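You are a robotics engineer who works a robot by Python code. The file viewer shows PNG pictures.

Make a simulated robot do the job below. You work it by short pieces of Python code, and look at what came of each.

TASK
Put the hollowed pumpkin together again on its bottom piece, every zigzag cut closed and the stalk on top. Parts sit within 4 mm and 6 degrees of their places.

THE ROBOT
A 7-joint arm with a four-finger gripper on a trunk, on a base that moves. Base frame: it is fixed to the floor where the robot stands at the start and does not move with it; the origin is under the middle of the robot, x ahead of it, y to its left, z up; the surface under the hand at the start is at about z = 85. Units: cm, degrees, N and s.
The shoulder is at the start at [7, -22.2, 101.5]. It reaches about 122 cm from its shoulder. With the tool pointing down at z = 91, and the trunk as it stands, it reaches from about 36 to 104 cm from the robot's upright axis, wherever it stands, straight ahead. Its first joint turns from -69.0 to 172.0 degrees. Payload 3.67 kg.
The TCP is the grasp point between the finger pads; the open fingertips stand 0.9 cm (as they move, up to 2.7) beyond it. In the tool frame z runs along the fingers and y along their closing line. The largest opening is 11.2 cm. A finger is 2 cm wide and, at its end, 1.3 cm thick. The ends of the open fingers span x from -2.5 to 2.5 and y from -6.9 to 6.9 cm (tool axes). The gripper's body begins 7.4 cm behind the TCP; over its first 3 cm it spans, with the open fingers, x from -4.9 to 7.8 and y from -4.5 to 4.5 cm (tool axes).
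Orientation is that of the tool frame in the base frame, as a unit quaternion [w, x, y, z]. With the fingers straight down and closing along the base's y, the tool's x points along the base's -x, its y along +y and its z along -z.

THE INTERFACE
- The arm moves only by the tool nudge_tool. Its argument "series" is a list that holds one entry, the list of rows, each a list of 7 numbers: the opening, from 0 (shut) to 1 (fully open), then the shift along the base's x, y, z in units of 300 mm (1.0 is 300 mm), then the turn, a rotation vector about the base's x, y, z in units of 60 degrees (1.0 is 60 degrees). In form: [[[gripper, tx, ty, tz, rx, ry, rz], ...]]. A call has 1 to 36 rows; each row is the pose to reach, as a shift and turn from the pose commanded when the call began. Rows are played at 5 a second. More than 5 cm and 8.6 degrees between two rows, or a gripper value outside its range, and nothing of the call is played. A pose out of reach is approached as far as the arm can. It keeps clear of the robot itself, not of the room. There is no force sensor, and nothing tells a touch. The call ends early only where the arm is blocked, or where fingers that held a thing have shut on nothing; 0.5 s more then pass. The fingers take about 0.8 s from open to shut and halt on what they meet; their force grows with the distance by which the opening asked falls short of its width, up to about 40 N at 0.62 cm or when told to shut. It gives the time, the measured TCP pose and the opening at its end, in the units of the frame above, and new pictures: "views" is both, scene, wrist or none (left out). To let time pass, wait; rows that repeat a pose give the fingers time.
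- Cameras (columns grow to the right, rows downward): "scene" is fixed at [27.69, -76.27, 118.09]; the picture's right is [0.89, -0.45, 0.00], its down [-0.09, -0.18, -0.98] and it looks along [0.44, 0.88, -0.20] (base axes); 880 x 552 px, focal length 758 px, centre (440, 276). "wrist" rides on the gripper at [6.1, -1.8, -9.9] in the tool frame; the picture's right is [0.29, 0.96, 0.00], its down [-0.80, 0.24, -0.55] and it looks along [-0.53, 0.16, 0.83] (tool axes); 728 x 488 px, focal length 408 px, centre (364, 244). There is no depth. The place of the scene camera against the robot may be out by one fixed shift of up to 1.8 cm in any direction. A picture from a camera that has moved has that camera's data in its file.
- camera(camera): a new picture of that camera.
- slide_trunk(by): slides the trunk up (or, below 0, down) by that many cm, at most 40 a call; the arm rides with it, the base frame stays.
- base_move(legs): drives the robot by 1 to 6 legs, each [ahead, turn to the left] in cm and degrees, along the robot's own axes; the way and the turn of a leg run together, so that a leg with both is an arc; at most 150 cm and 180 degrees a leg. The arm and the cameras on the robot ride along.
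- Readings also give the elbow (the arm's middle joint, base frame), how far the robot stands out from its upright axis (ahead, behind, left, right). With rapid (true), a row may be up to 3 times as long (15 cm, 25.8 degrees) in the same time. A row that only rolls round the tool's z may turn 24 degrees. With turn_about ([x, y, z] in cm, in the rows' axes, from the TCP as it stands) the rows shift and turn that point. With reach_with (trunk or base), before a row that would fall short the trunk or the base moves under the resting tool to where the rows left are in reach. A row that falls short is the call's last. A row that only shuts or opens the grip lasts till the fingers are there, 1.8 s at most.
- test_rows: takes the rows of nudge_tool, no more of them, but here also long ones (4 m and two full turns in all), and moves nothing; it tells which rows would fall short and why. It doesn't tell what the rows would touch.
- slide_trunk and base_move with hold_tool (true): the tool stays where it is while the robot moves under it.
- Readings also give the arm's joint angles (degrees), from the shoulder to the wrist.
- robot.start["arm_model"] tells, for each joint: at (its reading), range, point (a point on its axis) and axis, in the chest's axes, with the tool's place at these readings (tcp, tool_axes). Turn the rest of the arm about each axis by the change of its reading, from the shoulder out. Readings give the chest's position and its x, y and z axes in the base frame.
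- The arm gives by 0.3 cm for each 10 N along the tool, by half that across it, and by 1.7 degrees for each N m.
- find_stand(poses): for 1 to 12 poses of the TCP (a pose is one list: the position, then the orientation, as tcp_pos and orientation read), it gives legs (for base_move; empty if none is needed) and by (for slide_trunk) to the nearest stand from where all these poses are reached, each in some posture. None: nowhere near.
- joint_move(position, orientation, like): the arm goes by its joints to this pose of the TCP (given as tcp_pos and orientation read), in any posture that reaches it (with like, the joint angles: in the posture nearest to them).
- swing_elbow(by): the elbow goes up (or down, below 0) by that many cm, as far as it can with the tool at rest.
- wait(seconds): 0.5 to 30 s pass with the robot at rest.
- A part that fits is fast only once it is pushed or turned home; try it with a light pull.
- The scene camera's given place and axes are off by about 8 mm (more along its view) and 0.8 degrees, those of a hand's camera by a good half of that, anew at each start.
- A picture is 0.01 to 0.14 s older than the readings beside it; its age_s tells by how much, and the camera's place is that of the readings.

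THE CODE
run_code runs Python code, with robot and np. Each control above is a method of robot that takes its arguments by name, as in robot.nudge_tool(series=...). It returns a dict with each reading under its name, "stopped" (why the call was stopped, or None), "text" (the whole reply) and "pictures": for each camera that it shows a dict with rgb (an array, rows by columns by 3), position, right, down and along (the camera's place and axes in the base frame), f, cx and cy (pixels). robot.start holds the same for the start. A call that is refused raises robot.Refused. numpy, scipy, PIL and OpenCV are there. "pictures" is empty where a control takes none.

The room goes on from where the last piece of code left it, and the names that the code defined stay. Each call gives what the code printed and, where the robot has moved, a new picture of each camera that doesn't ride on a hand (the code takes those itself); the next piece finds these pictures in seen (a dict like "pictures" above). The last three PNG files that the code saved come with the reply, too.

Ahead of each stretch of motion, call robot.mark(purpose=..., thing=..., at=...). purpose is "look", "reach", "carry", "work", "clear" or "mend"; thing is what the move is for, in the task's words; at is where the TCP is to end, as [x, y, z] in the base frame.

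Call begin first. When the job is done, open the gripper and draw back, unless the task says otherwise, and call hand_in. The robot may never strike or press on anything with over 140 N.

Request:
begin()

```text
The code runs in /workdir/runs/start0.
clock: 0.0
tcp_pos: [50.82, 23.32, 116.58]
orientation: [0.0, 0.0, 1.0, 0.0]
width: 11.19
joint angles: [126.7, 6.5, 94.0, 94.5, 127.1, 94.4, -89.2]
elbow: [48.74, -24.43, 132.55]
trunk travel left (down, up): [-46.3, 37.7]
robot x, y, heading: [-0.23, -0.36, 0.1]
stands out: [58.9, 28.0, 31.2, 31.1]
chest position: [0.08, -0.13, 101.44]
chest axes: [[1.0, 0.0, -0.0002], [0.0, 1.0, 0.0001], [0.0002, -0.0001, 1.0]]
at 0 s; pictures: scene
```

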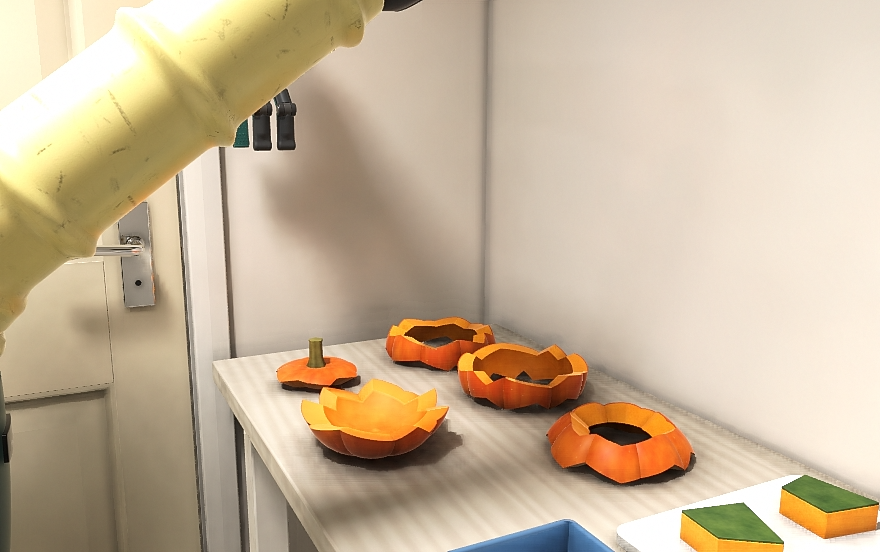

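```python
from PIL import Image
import cv2, pickle
print(robot.start.keys())
print(robot.start['arm_model'])
r=robot.camera(camera='wrist'); print(r['text'])
w0=r['pictures']['wrist']
s0=robot.camera(camera='scene')['pictures']['scene']
for p in (w0,s0): print({k:v for k,v in p.items() if k!='rgb'})
Image.fromarray(w0['rgb']).save('w0.png')
Image.fromarray(s0['rgb']).save('s0.png')
Image.fromarray(s0['rgb'][290:510,250:720]).resize((1880,880),Image.LANCZOS).save('s0c.png')
```

```text
dict_keys(['stopped', 'text', 'clock', 'tcp_pos', 'orientation', 'width', 'joint angles', 'elbow', 'trunk travel left (down, up)', 'robot x, y, heading', 'stands out', 'chest position', 'chest axes', 'pictures', 'arm_model'])
{'at': [126.73, 6.48, 94.01, 94.48, 127.1, 94.38, -89.15], 'range': [[-66.0, 170.0], [-23.0, 147.0], [-147.0, 147.0], [2.0, 144.0], [-164.0, 164.0], [-115.0, 115.0], [-172.0, 172.0]], 'point': [[6.98, -13.6, 0.01], [6.98, -22.13, 0.01], [19.4, -23.89, 9.28], [48.56, -24.37, 31.37], [51.26, -9.19, 34.74], [50.81, 23.35, 37.24], [50.81, 23.35, 31.74]], 'axis': [[0.0, -1.0, 0.0001], [0.5982, -0.0001, -0.8014], [0.7963, -0.1127, 0.5944], [-0.603, -0.0694, 0.7947], [-0.0141, 0.997, 0.0764], [-0.9999, -0.014, -0.0009], [0.0009, 0.0001, -1.0]], 'slides': [False, False, False, False, False, False, False], 'tcp': [50.83, 23.36, 15.09], 'tool_axes': [[-1.0, 0.0008, -0.0009], [0.0008, 1.0, 0.0001], [0.0009, 0.0001, -1.0]]}
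taken
{'position': array([ 44.83,  21.56, 126.64]), 'right': array([-0.2866,  0.958 ,  0.0013]), 'down': array([0.7971, 0.2377, 0.5552]), 'along': array([ 0.5315,  0.1601, -0.8317]), 'f': 408.1, 'cx': 364.0, 'cy': 244.0, 'age_s': 0.045}
{'position': array([ 27.69, -76.27, 118.09]), 'right': array([ 0.894, -0.448,  0.   ]), 'down': array([-0.0899, -0.1794, -0.9797]), 'along': array([ 0.4389,  0.8759, -0.2006]), 'f': 758.3, 'cx': 440.0, 'cy': 276.0, 'age_s': 0.039}
at 0 s; pictures: w0.png, s0.png, s0c.png
```

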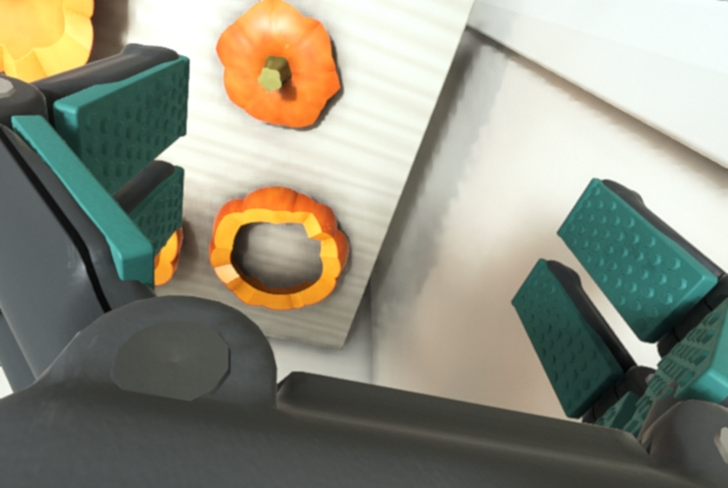

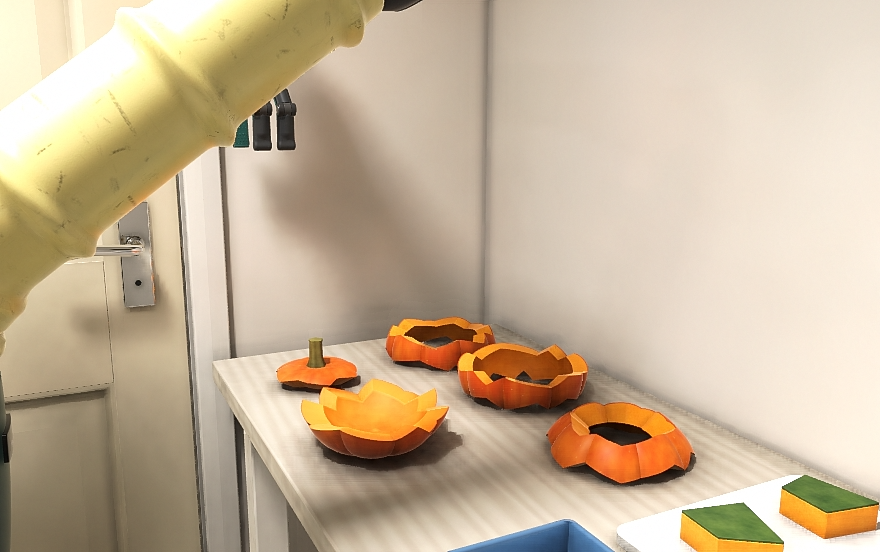

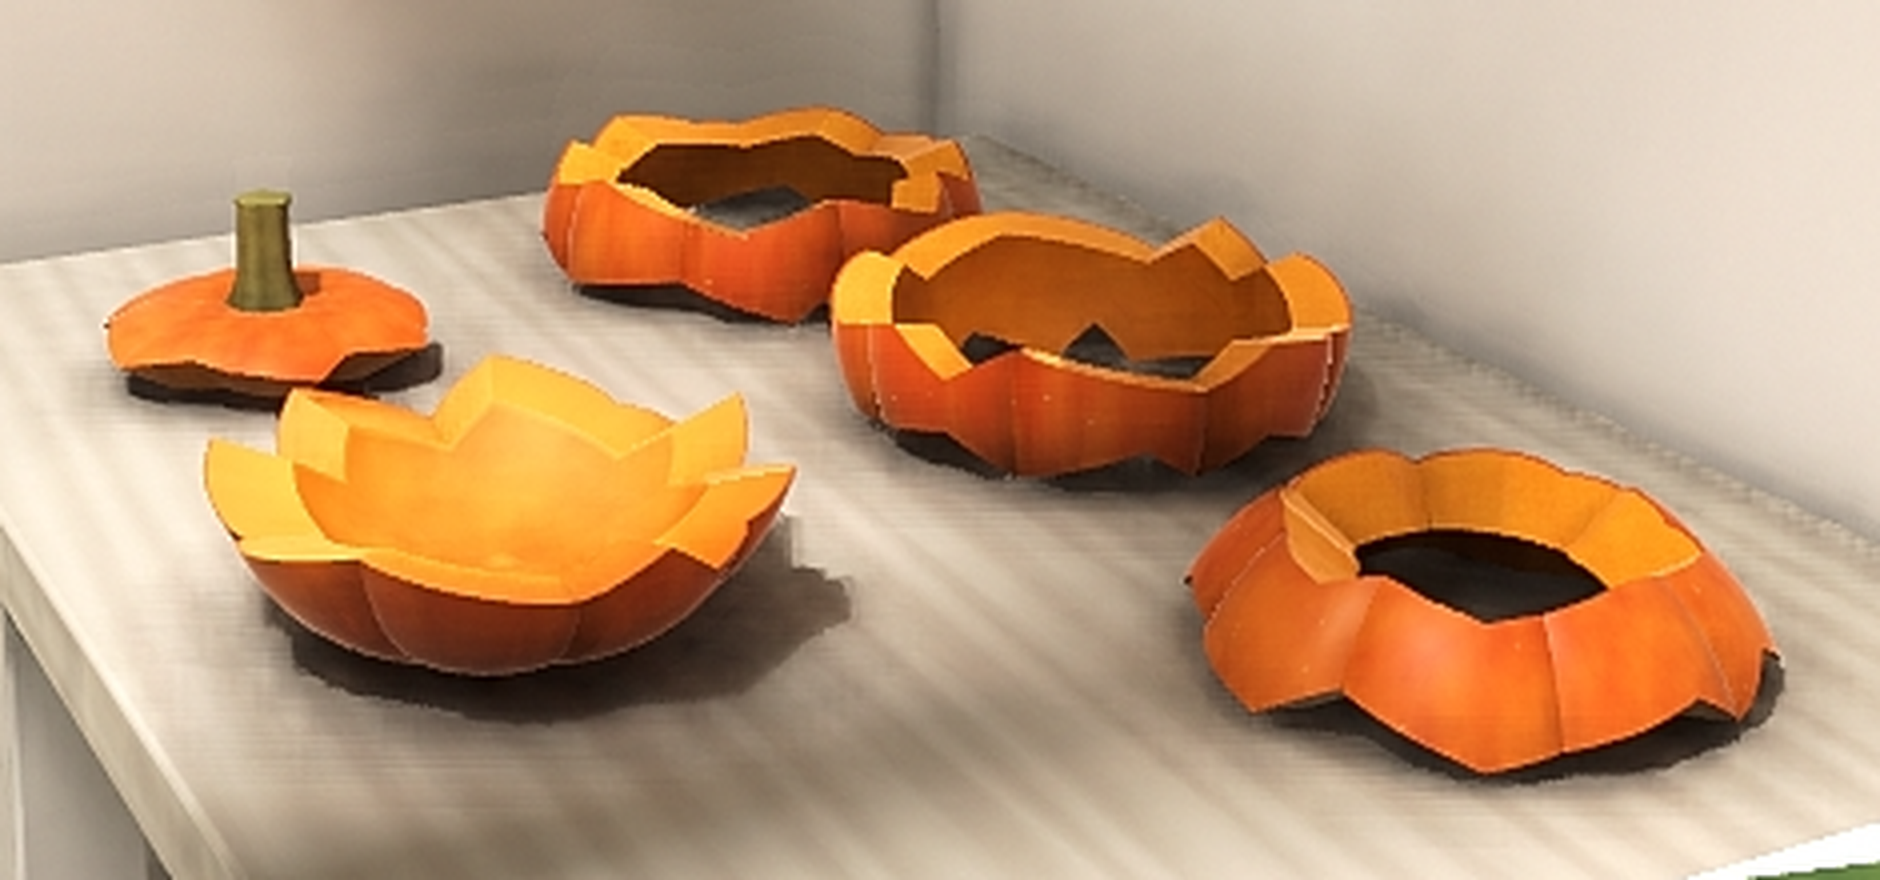

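```python
from scipy.spatial.transform import Rotation as Rot
def ray(p,u,v):
    d=p['along']+p['right']*(u-p['cx'])/p['f']+p['down']*(v-p['cy'])/p['f']
    return d/np.linalg.norm(d)
def atz(p,u,v,z):
    d=ray(p,u,v); return p['position']+d*(z-p['position'][2])/d[2]
def proj(p,X):
    X=np.asarray(X,float)-p['position']
    z=X@p['along']
    return np.stack([p['cx']+p['f']*(X@p['right'])/z,p['cy']+p['f']*(X@p['down'])/z],-1)
def tri(obs):
    A=np.zeros((3,3));b=np.zeros(3)
    for p,u,v in obs:
        d=ray(p,u,v);M=np.eye(3)-np.outer(d,d);A+=M;b+=M@p['position']
    X=np.linalg.solve(A,b)
    return X,[np.round(proj(p,X)-[u,v],1) for p,u,v in obs]
def crop(p,x0,y0,x1,y1,s,name,grid=10,img=None):
    im=p['rgb'] if img is None else img
    c=cv2.resize(np.ascontiguousarray(im[y0:y1,x0:x1]),None,fx=s,fy=s,interpolation=cv2.INTER_CUBIC)
    if grid:
        for x in range((x0//grid+1)*grid,x1,grid):
            X=int((x-x0+.5)*s); cv2.line(c,(X,0),(X,8),(0,0,255),1); cv2.putText(c,str(x),(X-12,20),0,0.4,(0,0,255),1)
        for y in range((y0//grid+1)*grid,y1,grid):
            Y=int((y-y0+.5)*s); cv2.line(c,(0,Y),(8,Y),(0,0,255),1); cv2.putText(c,str(y),(10,Y+4),0,0.4,(0,0,255),1)
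    if name: Image.fromarray(c).save(name)
    return c
print(tri([(s0,315.5,339),(w0,271,79)]))
for n,u,v,z in [('bottom',375,412,89.5),('A mid',523,362,89.5),('B far',440,330,89),('C near',620,420,89),('lid',317,372,87)]:
    X=atz(s0,u,v,z);print(n,X.round(1),(X-s0['position'])@s0['along'])
print(atz(w0,279,258,89),atz(w0,277,65,87))
crop(s0,290,365,465,470,9,'a.png');crop(s0,445,330,600,420,10,'b.png');crop(s0,535,390,705,495,9,'c.png');
```

```text
(array([55.07197127, 16.04098535, 90.07990815]), [array([-5.4,  1.8]), array([-3.5,  8.1])])
bottom [54.  -9.3 89.5] 75.9799745131852
A mid [76.  -2.3 89.5] 91.72593804380023
B far [74.2 16.6 89. ] 107.60226190221628
C near [ 75.4 -20.9  89. ] 75.24144448196284
lid [54.7 12.4 87. ] 95.777600437915
[73.4695469  20.11167203 89.        ] [53.78544635 16.09078025 87.        ]
at 0 s; pictures: a.png, b.png, c.png
```

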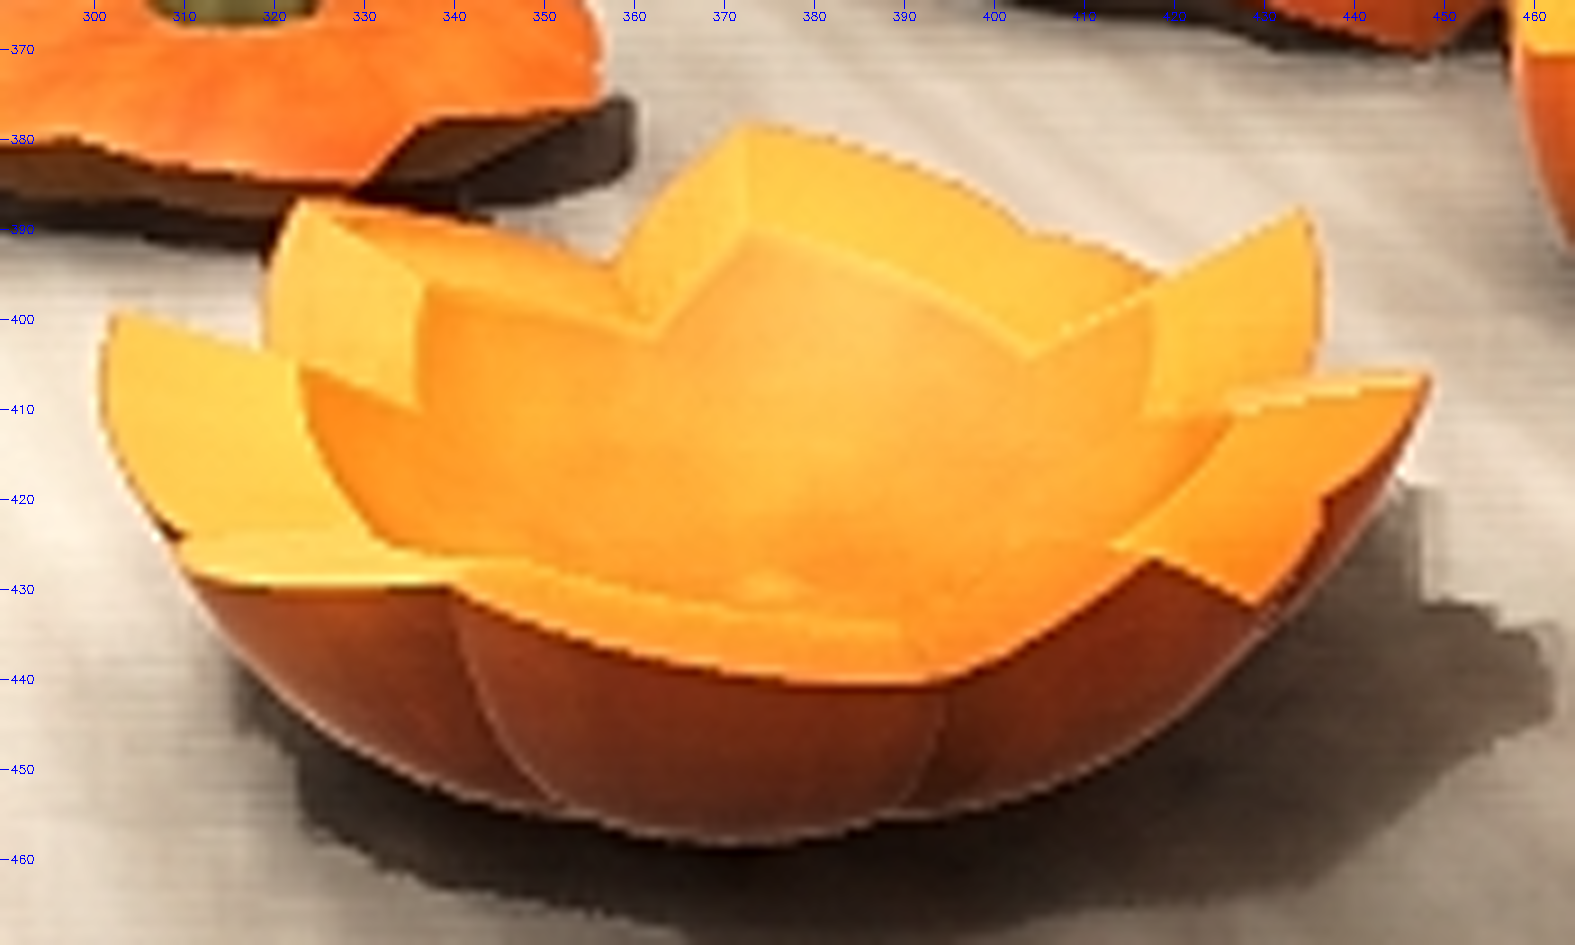

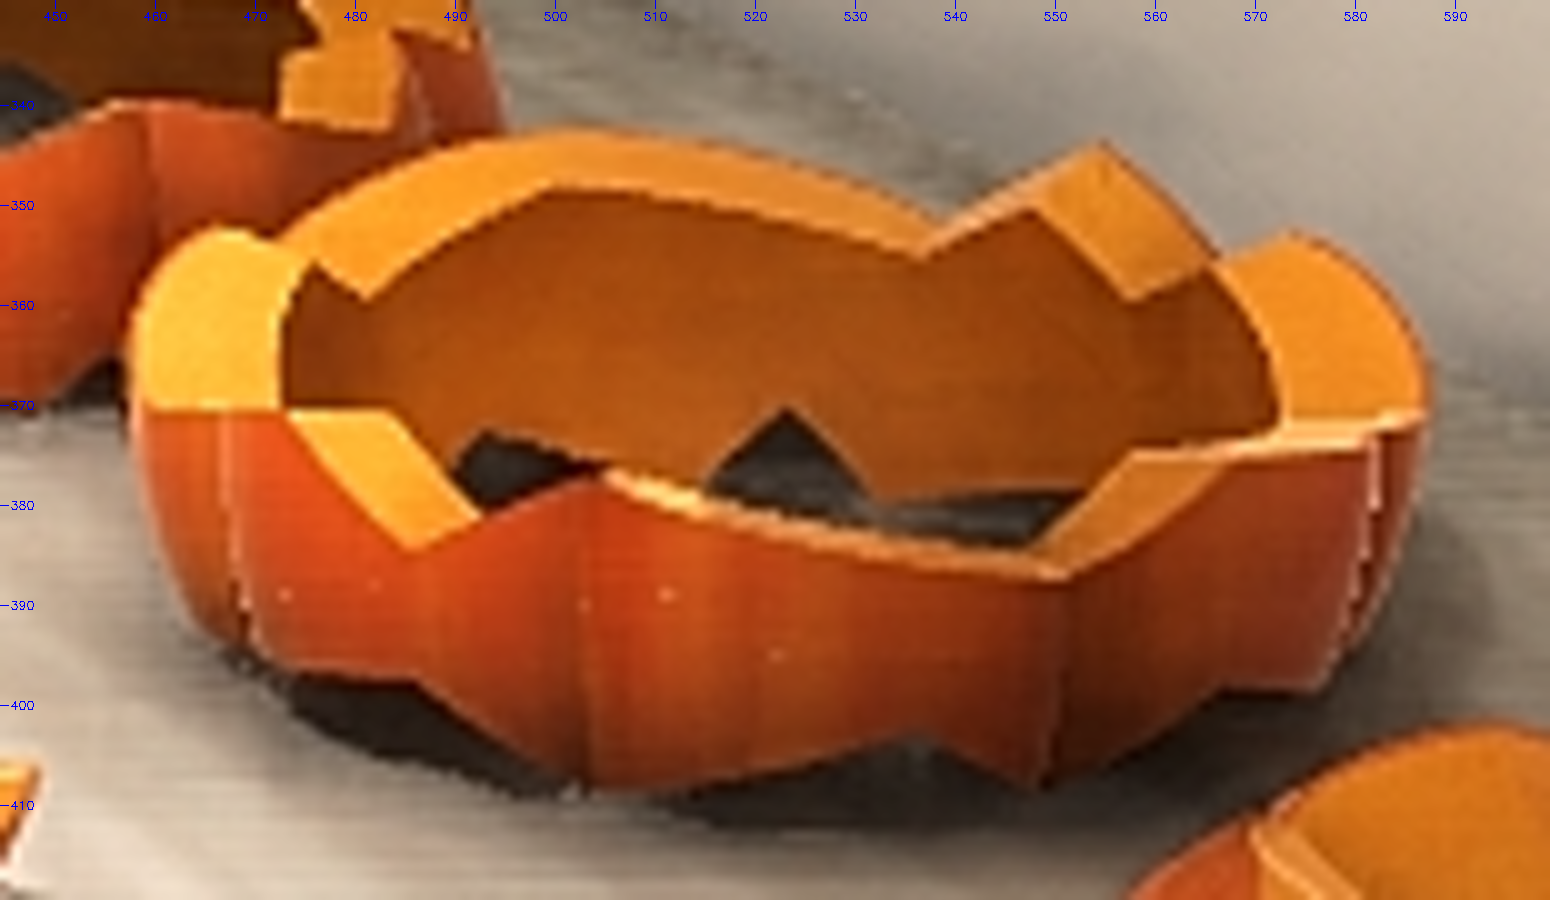

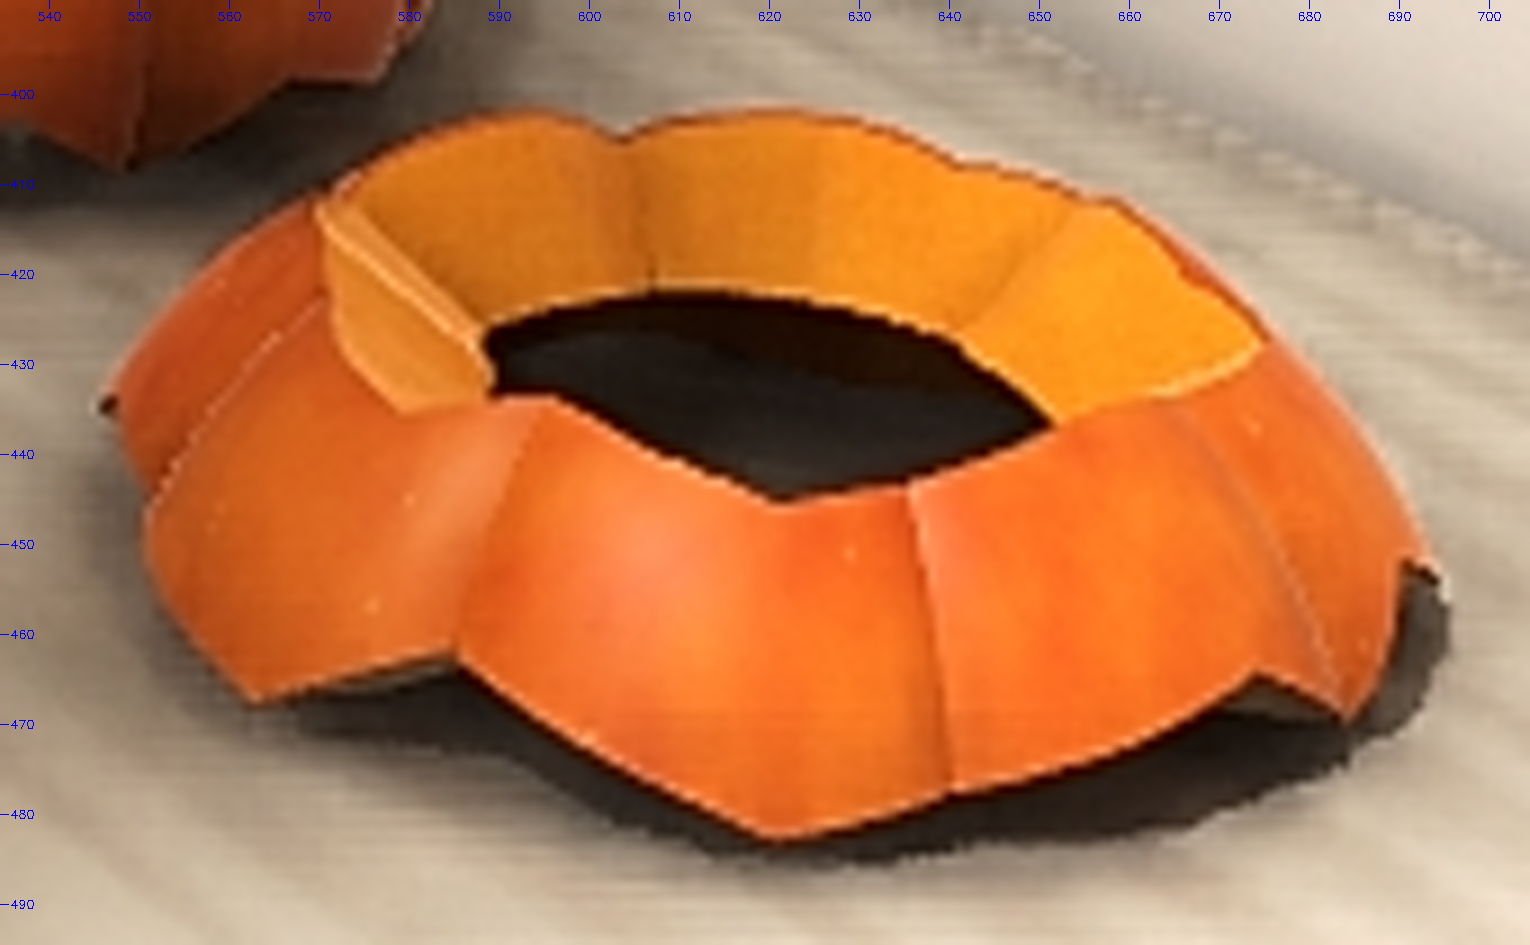

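```python
crop(s0,375,305,505,380,12,'a.png');crop(s0,265,330,370,400,12,'b.png');crop(w0,140,0,380,320,4,'c.png',20);
```

```text
at 0 s; pictures: a.png, b.png, c.png
```

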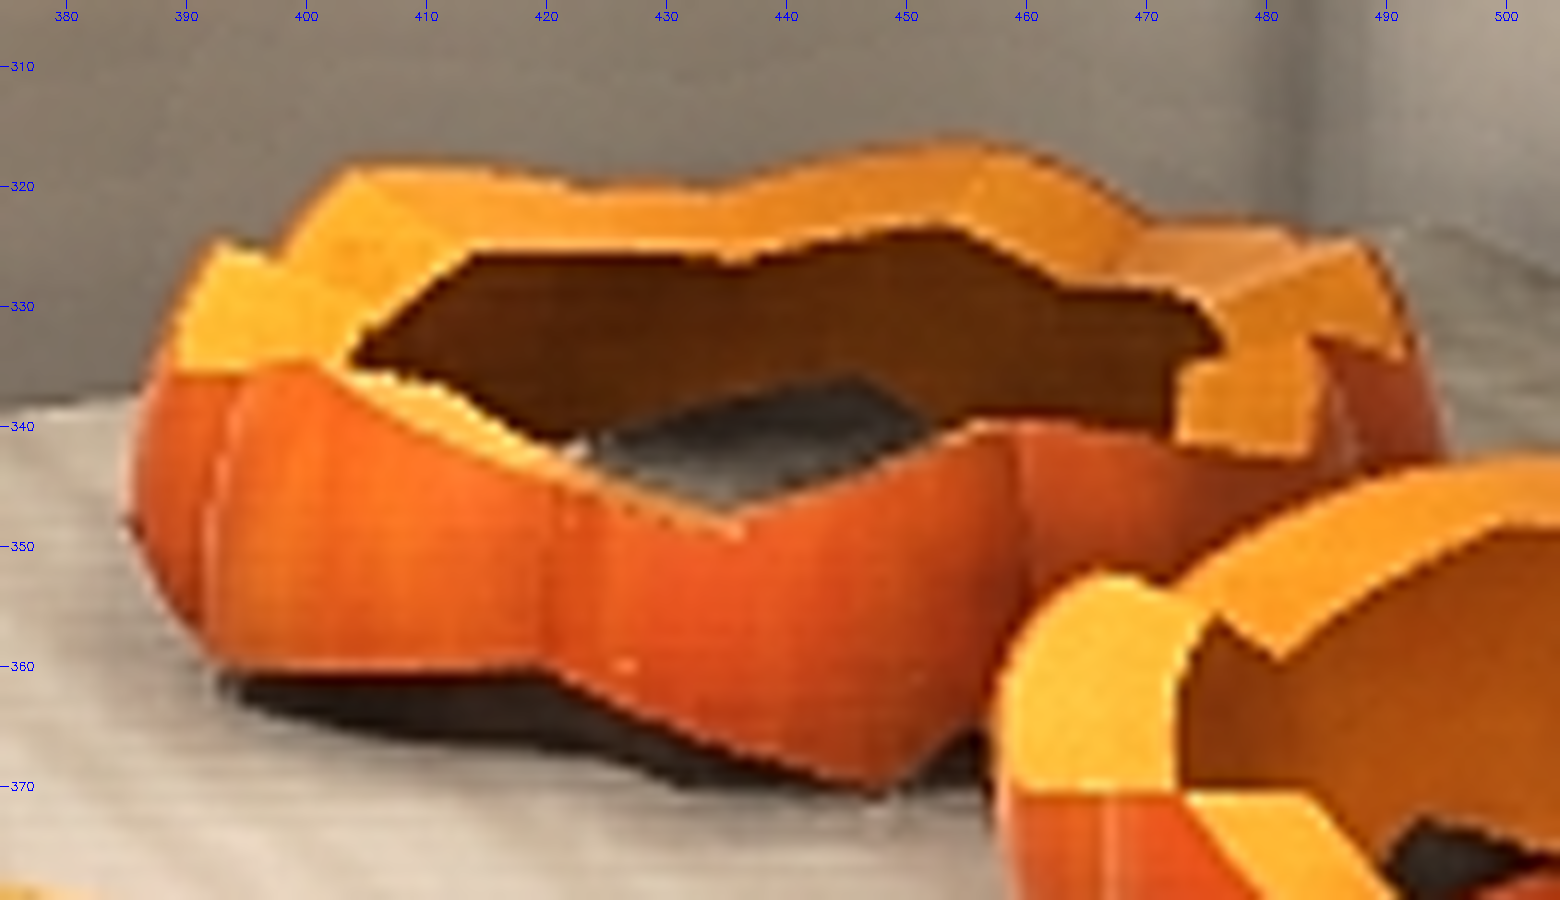

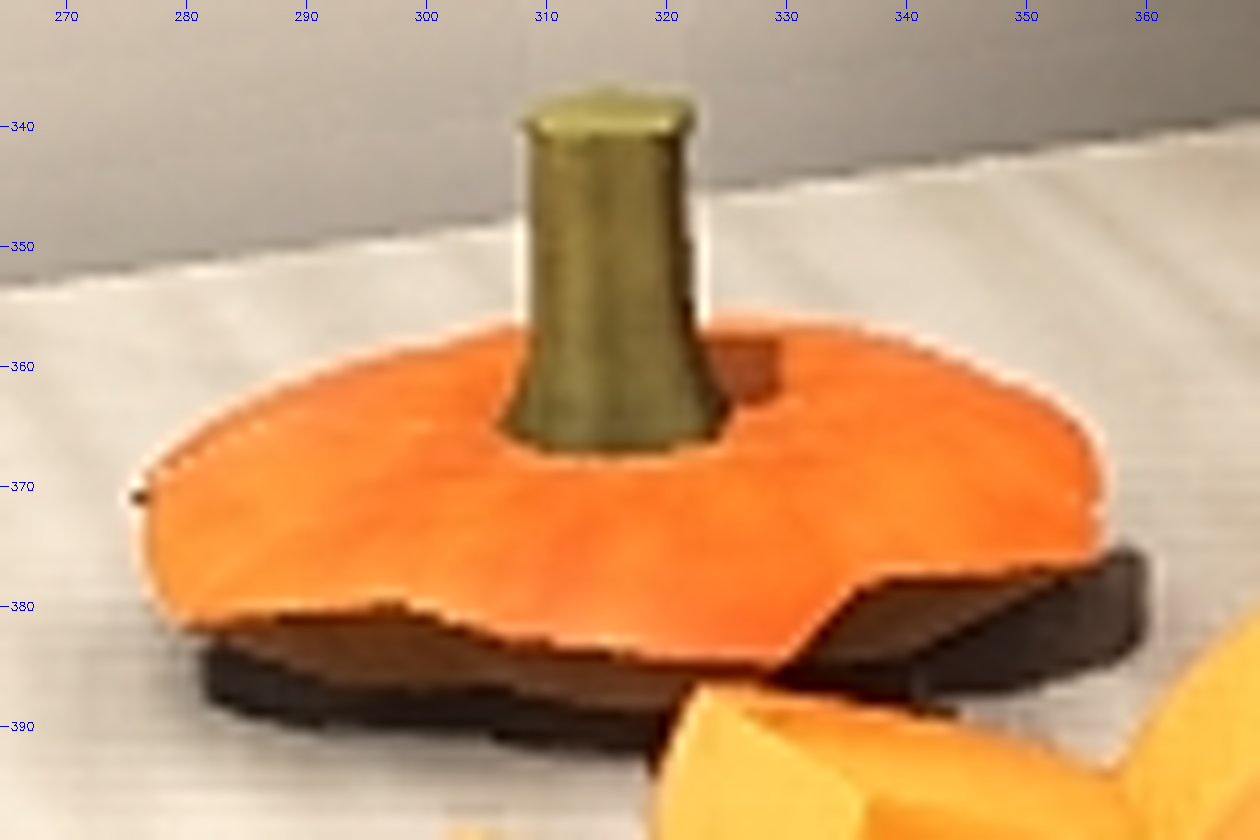

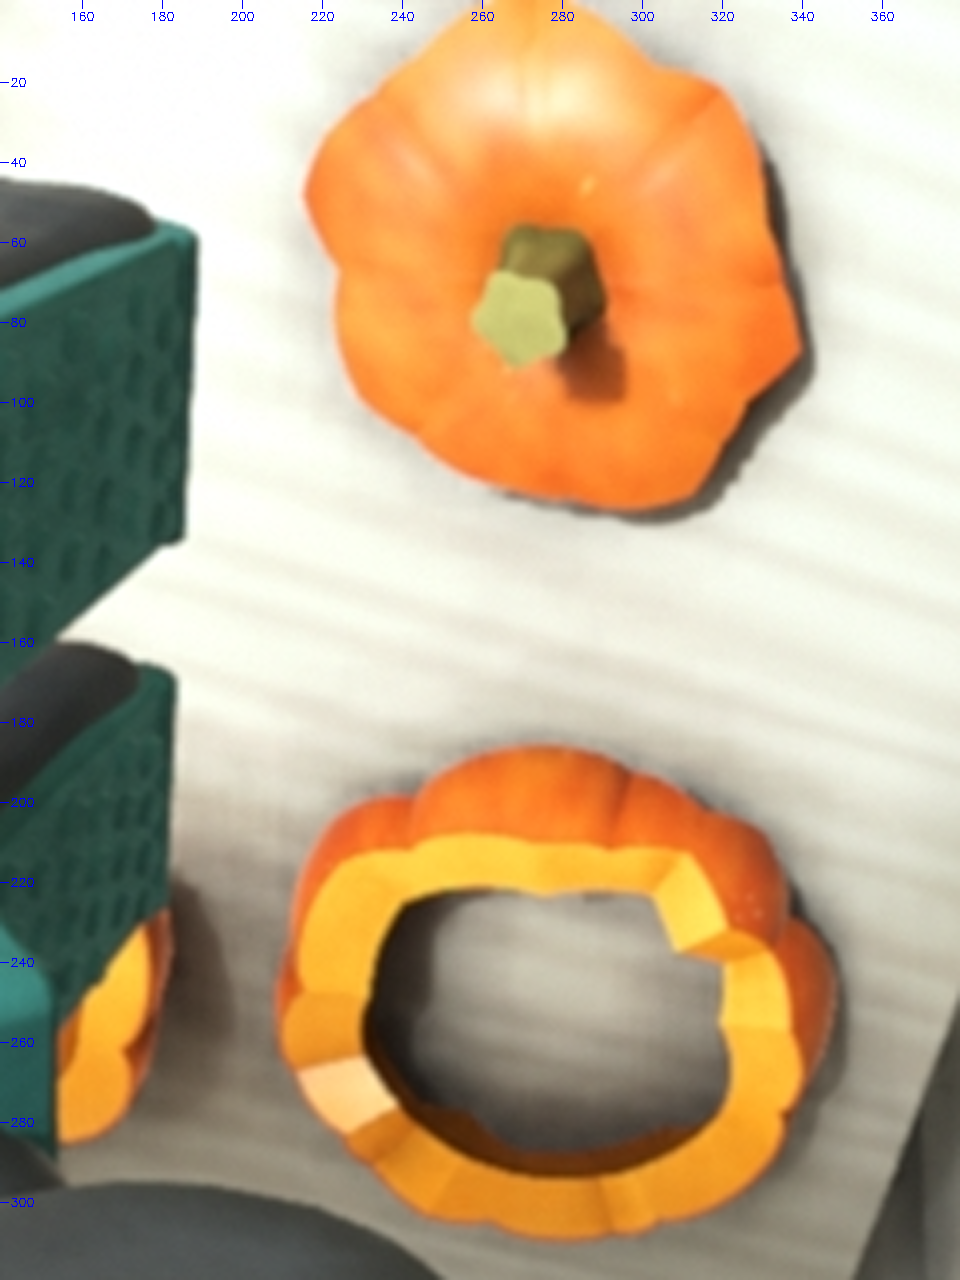

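```python
def cc(x0,y0,s,pts): return [(X/s+x0-.5,Y/s+y0-.5) for X,Y in pts]
def circ(P):
    P=np.array(P)[:,:2];A=np.c_[2*P,np.ones(len(P))];b=(P**2).sum(1);s=np.linalg.lstsq(A,b,rcond=None)[0]
    return s[:2],np.sqrt(s[2]+s[:2]@s[:2])
def rep(p,uv,z,c=None):
    P=np.array([atz(p,u,v,z) for u,v in uv])
    if c is None: c,r=circ(P)
    d=P[:,:2]-c
    print('c',np.round(c,2),'r',np.hypot(*d.T).round(2),'ang',(np.degrees(np.arctan2(d[:,1],d[:,0]))%360).round(0))
    return c
print('bottom')
c=rep(s0,cc(290,365,9,[(113,314),(302,199),(745,122),(1305,207),(1430,374),(1155,557),(450,585)]),89.5)
rep(s0,cc(290,365,9,[(300,366),(425,285),(748,226),(1150,290),(1232,408),(520,560)]),89.1)
rep(s0,cc(290,365,9,[(612,264),(1315,378),(1255,605),(930,682),(180,545)]),88.2)
rep(s0,cc(290,365,9,[(418,412),(655,338),(1030,357),(1148,415),(1112,545),(900,625),(380,535)]),88.1)
print('A top')
rep(s0,cc(445,330,10,[(315,262),(550,187),(1033,208),(1210,267),(1130,455),(385,412)]),89.3)
rep(s0,cc(445,330,10,[(368,298),(922,258),(1133,300),(1282,420),(1030,548),(480,518),(280,408)]),88.3)
print('A bottom')
cA=rep(s0,cc(445,330,10,[(270,670),(600,790),(1040,787),(1320,688)]),85)
rep(s0,cc(445,330,10,[(415,682),(915,730),(1225,688)]),86.2,cA)
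rep(s0,cc(445,330,10,[(487,430),(787,408)]),86,cA)
rep(s0,cc(445,330,10,[(700,485),(875,500)]),85,cA)
```

```text
bottom
c [54.94 -6.79] r [7.74 7.73 7.66 7.62 7.69 7.81 7.54] ang [147. 115.  70.  10. 326. 280. 222.]
c [54.7  -7.17] r [5.43 5.44 5.41 5.41 5.45 5.41] ang [146. 115.  70.   9. 327. 220.]
c [54.85 -7.09] r [6.81 6.73 7.02 6.61 6.85] ang [ 85. 355. 297. 263. 175.]
c [54.74 -7.25] r [4.66 4.59 4.61 4.66 4.54 4.68 4.58] ang [130.  85.  25. 356. 306. 266. 177.]
A top
c [76.31 -1.65] r [6.04 6.08 6.02 6.04 6.07 6.03] ang [130.  86.  25. 355. 279. 188.]
c [76.47 -1.39] r [6.1  5.98 6.15 6.11 6.07 6.03 6.14] ang [115.  39.  10. 324. 266. 203. 159.]
A bottom
c [77.52  0.13] r [6.97 7.11 6.9  7.06] ang [175. 221. 264. 306.]
c [77.52  0.13] r [7.91 7.78 7.85] ang [205. 249. 279.]
c [77.52  0.13] r [4.89 4.43] ang [108.  56.]
c [77.52  0.13] r [4.25 4.  ] ang [71. 39.]
at 0 s; pictures: none, as the robot has not moved
```

```python
print('B top wrist')
cB=rep(w0,cc(140,0,4,[(652,895),(678,952),(722,960),(720,1022),(598,1175),(462,1155),(425,1135),(395,1105),(362,1058),(368,995),(405,900),(540,893)]),88.3)
rep(w0,cc(140,0,4,[(690,853),(728,932),(775,950),(790,1030),(612,1235),(428,1215),(375,1165),(345,1135),(298,1072),(298,992),(350,858),(535,843)]),88.8)
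print('B scene peaks')
cB=rep(s0,cc(375,305,12,[(220,243),(350,168),(990,135),(1290,228),(1358,240),(1315,338),(985,422),(310,360)]),89.3)
rep(s0,cc(375,305,12,[(175,370),(275,255),(730,190),(1150,222),(1400,358),(1310,457),(735,530)]),88.2,cB)
print('B bottom')
rep(s0,cc(375,305,12,[(225,675),(880,795)]),85,cB)
rep(s0,cc(375,305,12,[(125,515),(540,668),(975,730),(860,375)]),86.2,cB)
print('C bottom low/high')
cC=rep(s0,cc(535,390,9,[(255,702),(780,840),(1348,720)]),85)
rep(s0,cc(535,390,9,[(112,400),(450,655),(1258,672),(1405,560)]),86.1)
print('C top outer')
rep(s0,cc(535,390,9,[(320,205),(345,195),(622,138),(820,110),(1085,200),(1265,345),(1150,395),(780,503),(545,395),(402,412)]),89)
rep(s0,cc(535,390,9,[(480,355),(487,330),(652,288),(810,295),(960,345),(1055,425)]),87.3)
print('lid')
rep(w0,cc(140,0,4,[(305,195),(338,270),(355,395),(415,432),(470,482),(690,498),(748,402),(800,350),(768,230),(722,90),(655,65),(540,-15),(380,92)]),87,atz(w0,278,69,88)[:2])
```

```text
B top wrist
c [74.17 19.76] r [5.87 4.96 5.86 5.09 5.35 5.42 5.5  5.42 5.52 5.09 5.65 4.82] ang [160. 142. 133. 112.  27. 342. 329. 314. 295. 270. 232. 192.]
c [74.25 19.85] r [7.9  6.75 7.52 7.07 7.28 7.71 7.13 7.09 7.31 6.98 7.69 6.75] ang [161. 143. 133. 112.  26. 342. 324. 313. 293. 270. 232. 192.]
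B scene peaks
c [74.42 17.21] r [6.79 7.03 6.78 6.43 7.08 6.93 6.91 6.68] ang [144. 112.  40. 349. 343. 307. 263. 190.]
c [74.42 17.21] r [7.17 7.73 7.71 7.71 7.4  7.39 7.03] ang [158. 117.  68.  26. 333. 299. 240.]
B bottom
c [74.42 17.21] r [6.9  6.81] ang [173. 253.]
c [74.42 17.21] r [7.82 6.4  8.32 6.23] ang [153. 219. 259.  54.]
C bottom low/high
c [ 76.22 -19.52] r [7.13 7.13 7.13] ang [186. 235. 296.]
c [ 76.8  -19.12] r [7.23 7.21 7.24 7.21] ang [145. 205. 277. 306.]
C top outer
c [ 75.04 -21.26] r [5.09 4.96 4.59 5.77 5.   5.26 4.44 5.67 4.11 5.61] ang [124. 119.  71.  44.   5. 317. 294. 232. 197. 189.]
c [ 75.71 -20.43] r [3.08 3.24 3.18 3.21 3.05 3.23] ang [131. 117.  72.  39.   2. 320.]
lid
c [53.86 16.37] r [5.71 5.06 5.88 5.33 5.55 5.79 5.01 5.61 4.77 5.25 4.73 5.5  4.97] ang [271. 287. 315. 329. 347.  43.  71.  88. 117. 150. 166. 195. 241.]
at 0 s; pictures: none, as the robot has not moved
```

```python
def q2R(q): return Rot.from_quat([q[1],q[2],q[3],q[0]])
def R2q(R): q=R.as_quat(); return [q[3],q[0],q[1],q[2]]
R0=q2R([0,0,1,0])
def Rz(a): return Rot.from_euler('z',a,degrees=True)
cmd={'p':np.array(robot.start['tcp_pos'],float),'R':R0,'g':1.0}
log=[]
from scipy.interpolate import CubicSpline, PchipInterpolator
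from scipy.spatial.transform import Slerp
def plan(wps,vmax=4.0,wmax=7.5,nmin=2,start=None):
    # wps: list of (p,R,g); smooth path through them, eased in and out
    st=start or cmd
    P=np.array([st['p']]+[w[0] for w in wps],float);Rs=Rot.concatenate([st['R']]+[w[1] for w in wps]);G=[st['g']]+[w[2] for w in wps]
    seg=[max(np.linalg.norm(P[i+1]-P[i])/vmax,np.degrees((Rs[i+1]*Rs[i].inv()).magnitude())/wmax,1e-3) for i in range(len(wps))]
    T=np.r_[0,np.cumsum(seg)];fp=PchipInterpolator(T,P);fr=Slerp(T,Rs)
    n=max(nmin,int(np.ceil(T[-1]))+1)
    while True:
        w=np.minimum(1,np.minimum(np.arange(1,n+1),np.arange(n,0,-1))/2.5);t=np.clip(np.cumsum(w)/w.sum()*T[-1],0,T[-1])
        pp=fp(t);rr=fr(t);gg=np.interp(t,T,G)
        dp=np.linalg.norm(np.diff(np.r_[[P[0]],pp],axis=0),axis=1).max()
        ra=Rot.concatenate([st['R'],rr]);dr=np.degrees((ra[1:]*ra[:-1].inv()).magnitude()).max()
        if dp<=min(4.9,vmax*1.25) and dr<=min(8.5,wmax*1.15): break
        n+=1
    return [(pp[i],rr[i],float(gg[i])) for i in range(n)]
def torows(poses):
    rows=[];prev=np.zeros(3)
    for p,R,g in poses:
        rv=(R*cmd['R'].inv()).as_rotvec(degrees=True);a=np.linalg.norm(rv)
        if a>90:
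            alt=rv*(a-360)/a
            if np.linalg.norm(alt-prev)<np.linalg.norm(rv-prev): rv=alt
        prev=rv
        rows.append([g]+[float(x) for x in (p-cmd['p'])/30]+[float(x) for x in rv/60])
    return rows
def play(poses,views='both'):
    assert len(poses)<=36,len(poses)
    r=robot.nudge_tool(series=[torows(poses)],views=views)
    cmd['p'],cmd['R'],cmd['g']=np.array(poses[-1][0]),poses[-1][1],poses[-1][2]
    log.append(r)
    print('log',len(log)-1,'rows',len(poses),'stopped',r['stopped'],'tcp',r['tcp_pos'],'err',(np.array(r['tcp_pos'])-cmd['p']).round(2),(q2R(r['orientation'])*cmd['R'].inv()).as_rotvec(degrees=True).round(2),'w',r['width'],'q',r['joint angles'],'elbow',r['elbow'])
    return r
def go(wps,views='both',**k): return play(plan(wps,**k),views)
print('table corner',atz(w0,345,345,85),atz(s0,213,362,85),atz(s0,490,325,85),atz(s0,800,463,85))
ps=plan([([51.5,-6,106],R0,1.0)])
print(robot.test_rows(series=[torows(ps)])['text'])
robot.mark(purpose='look',thing='bottom piece of the pumpkin',at=[51.5,-6,106])
r=play(ps);w1=r['pictures']['wrist'];s1=r['pictures']['scene']
crop(w1,0,0,728,488,2,'a.png',50);
```

```text
table corner [89.33421197 32.01422279 85.        ] [44.78991494 28.78940936 85.        ] [89.38440478 28.39762591 85.        ] [ 90.6340937  -29.95182175  85.        ]
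every row is in reach
log 0 rows 9 stopped None tcp [51.58, -6.03, 106.05] err [ 0.08 -0.03  0.05] [ 0.11 -0.11  0.  ] w 11.19 q [121.1, 40.6, 89.9, 123.0, 120.8, 93.7, -96.6] elbow [42.88, -53.46, 123.14]
at 2 s; pictures: scene, a.png
```

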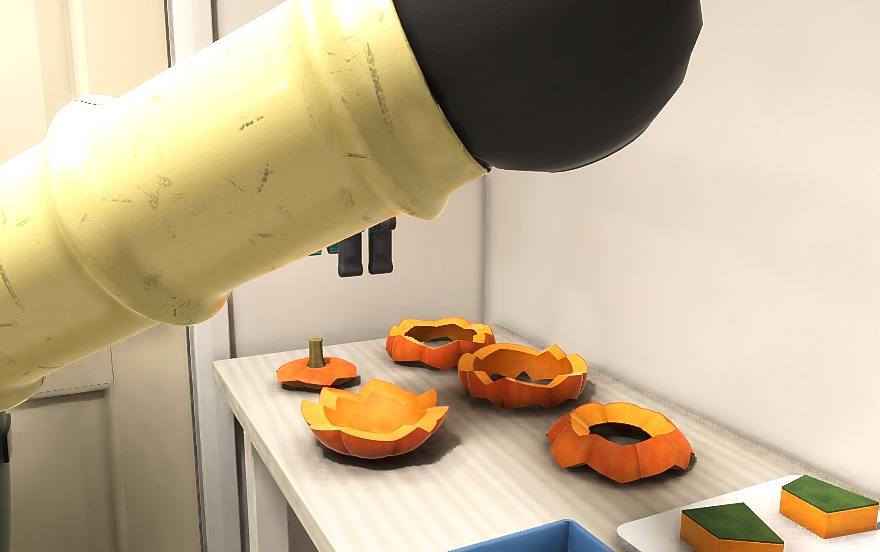

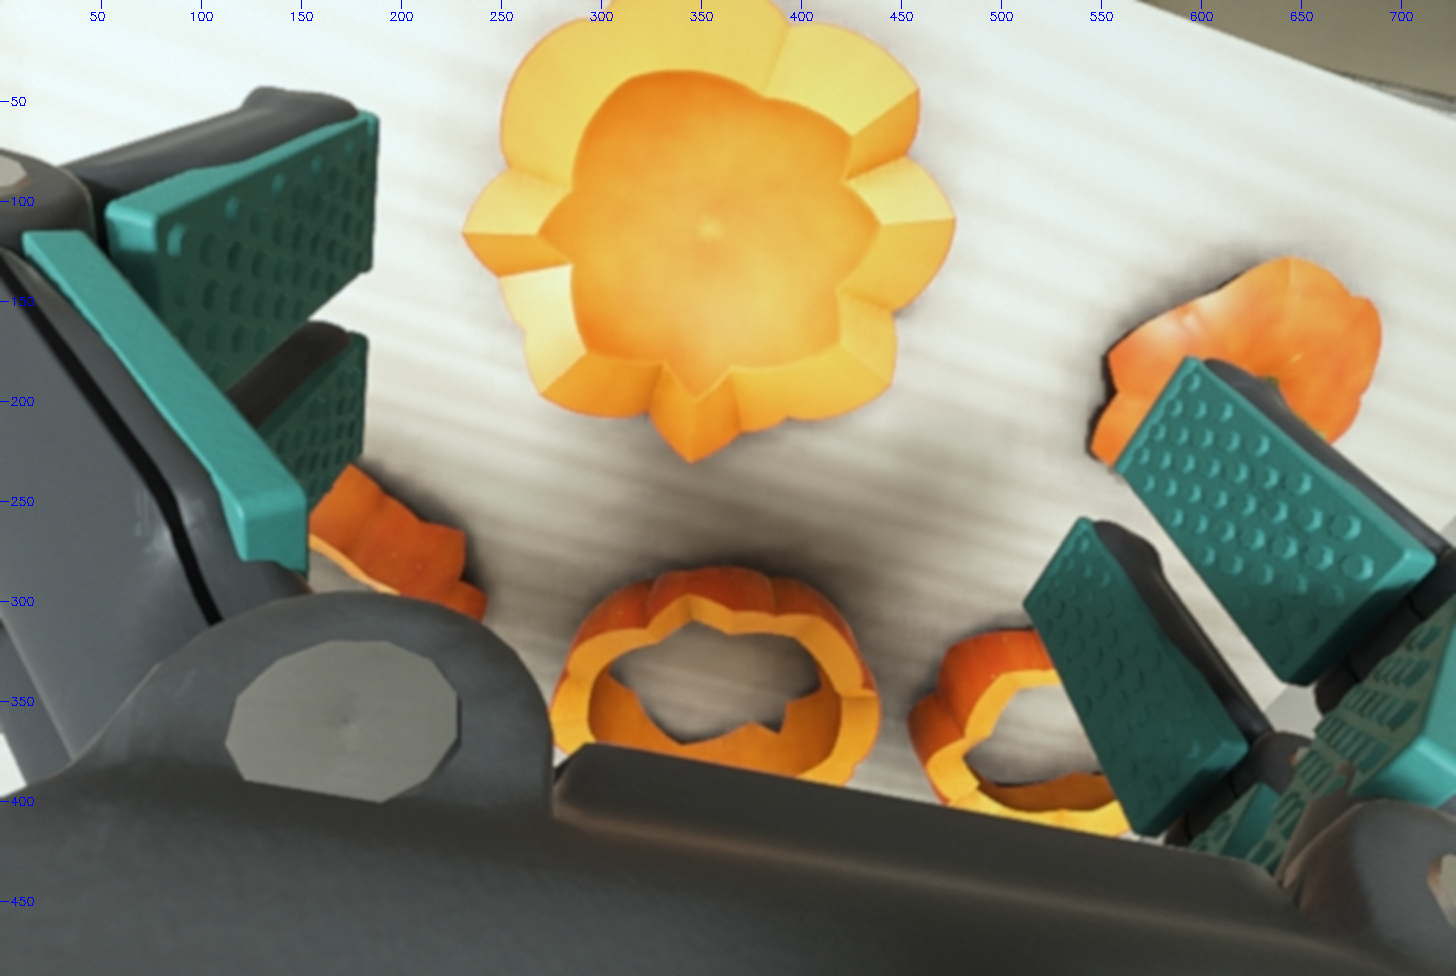

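```python
print(atz(w1,355,113,86.5),atz(w1,357,355,88.8))
robot.mark(purpose='reach',thing='lowest ring of the pumpkin',at=[71,-2.5,104])
r=go([([71,-2.5,104],Rz(-5)*R0,1.0)]);w2=r['pictures']['wrist'];s2=r['pictures']['scene']
crop(w2,0,0,728,488,2,'a.png',50);
crop(w1,220,0,490,240,5,'b.png',20);
crop(w1,265,270,580,430,5,'c.png',20);
```

```text
[53.76476878 -6.07114255 86.5       ] [75.64991572  0.47469545 88.8       ]
log 1 rows 6 stopped None tcp [71.05, -2.57, 103.94] err [ 0.05 -0.07 -0.06] [-0.22  0.24  0.19] w 11.19 q [115.0, 30.3, 84.7, 97.7, 112.4, 94.7, -107.8] elbow [49.71, -45.27, 120.96]
at 4 s; pictures: scene, a.png, b.png, c.png
```

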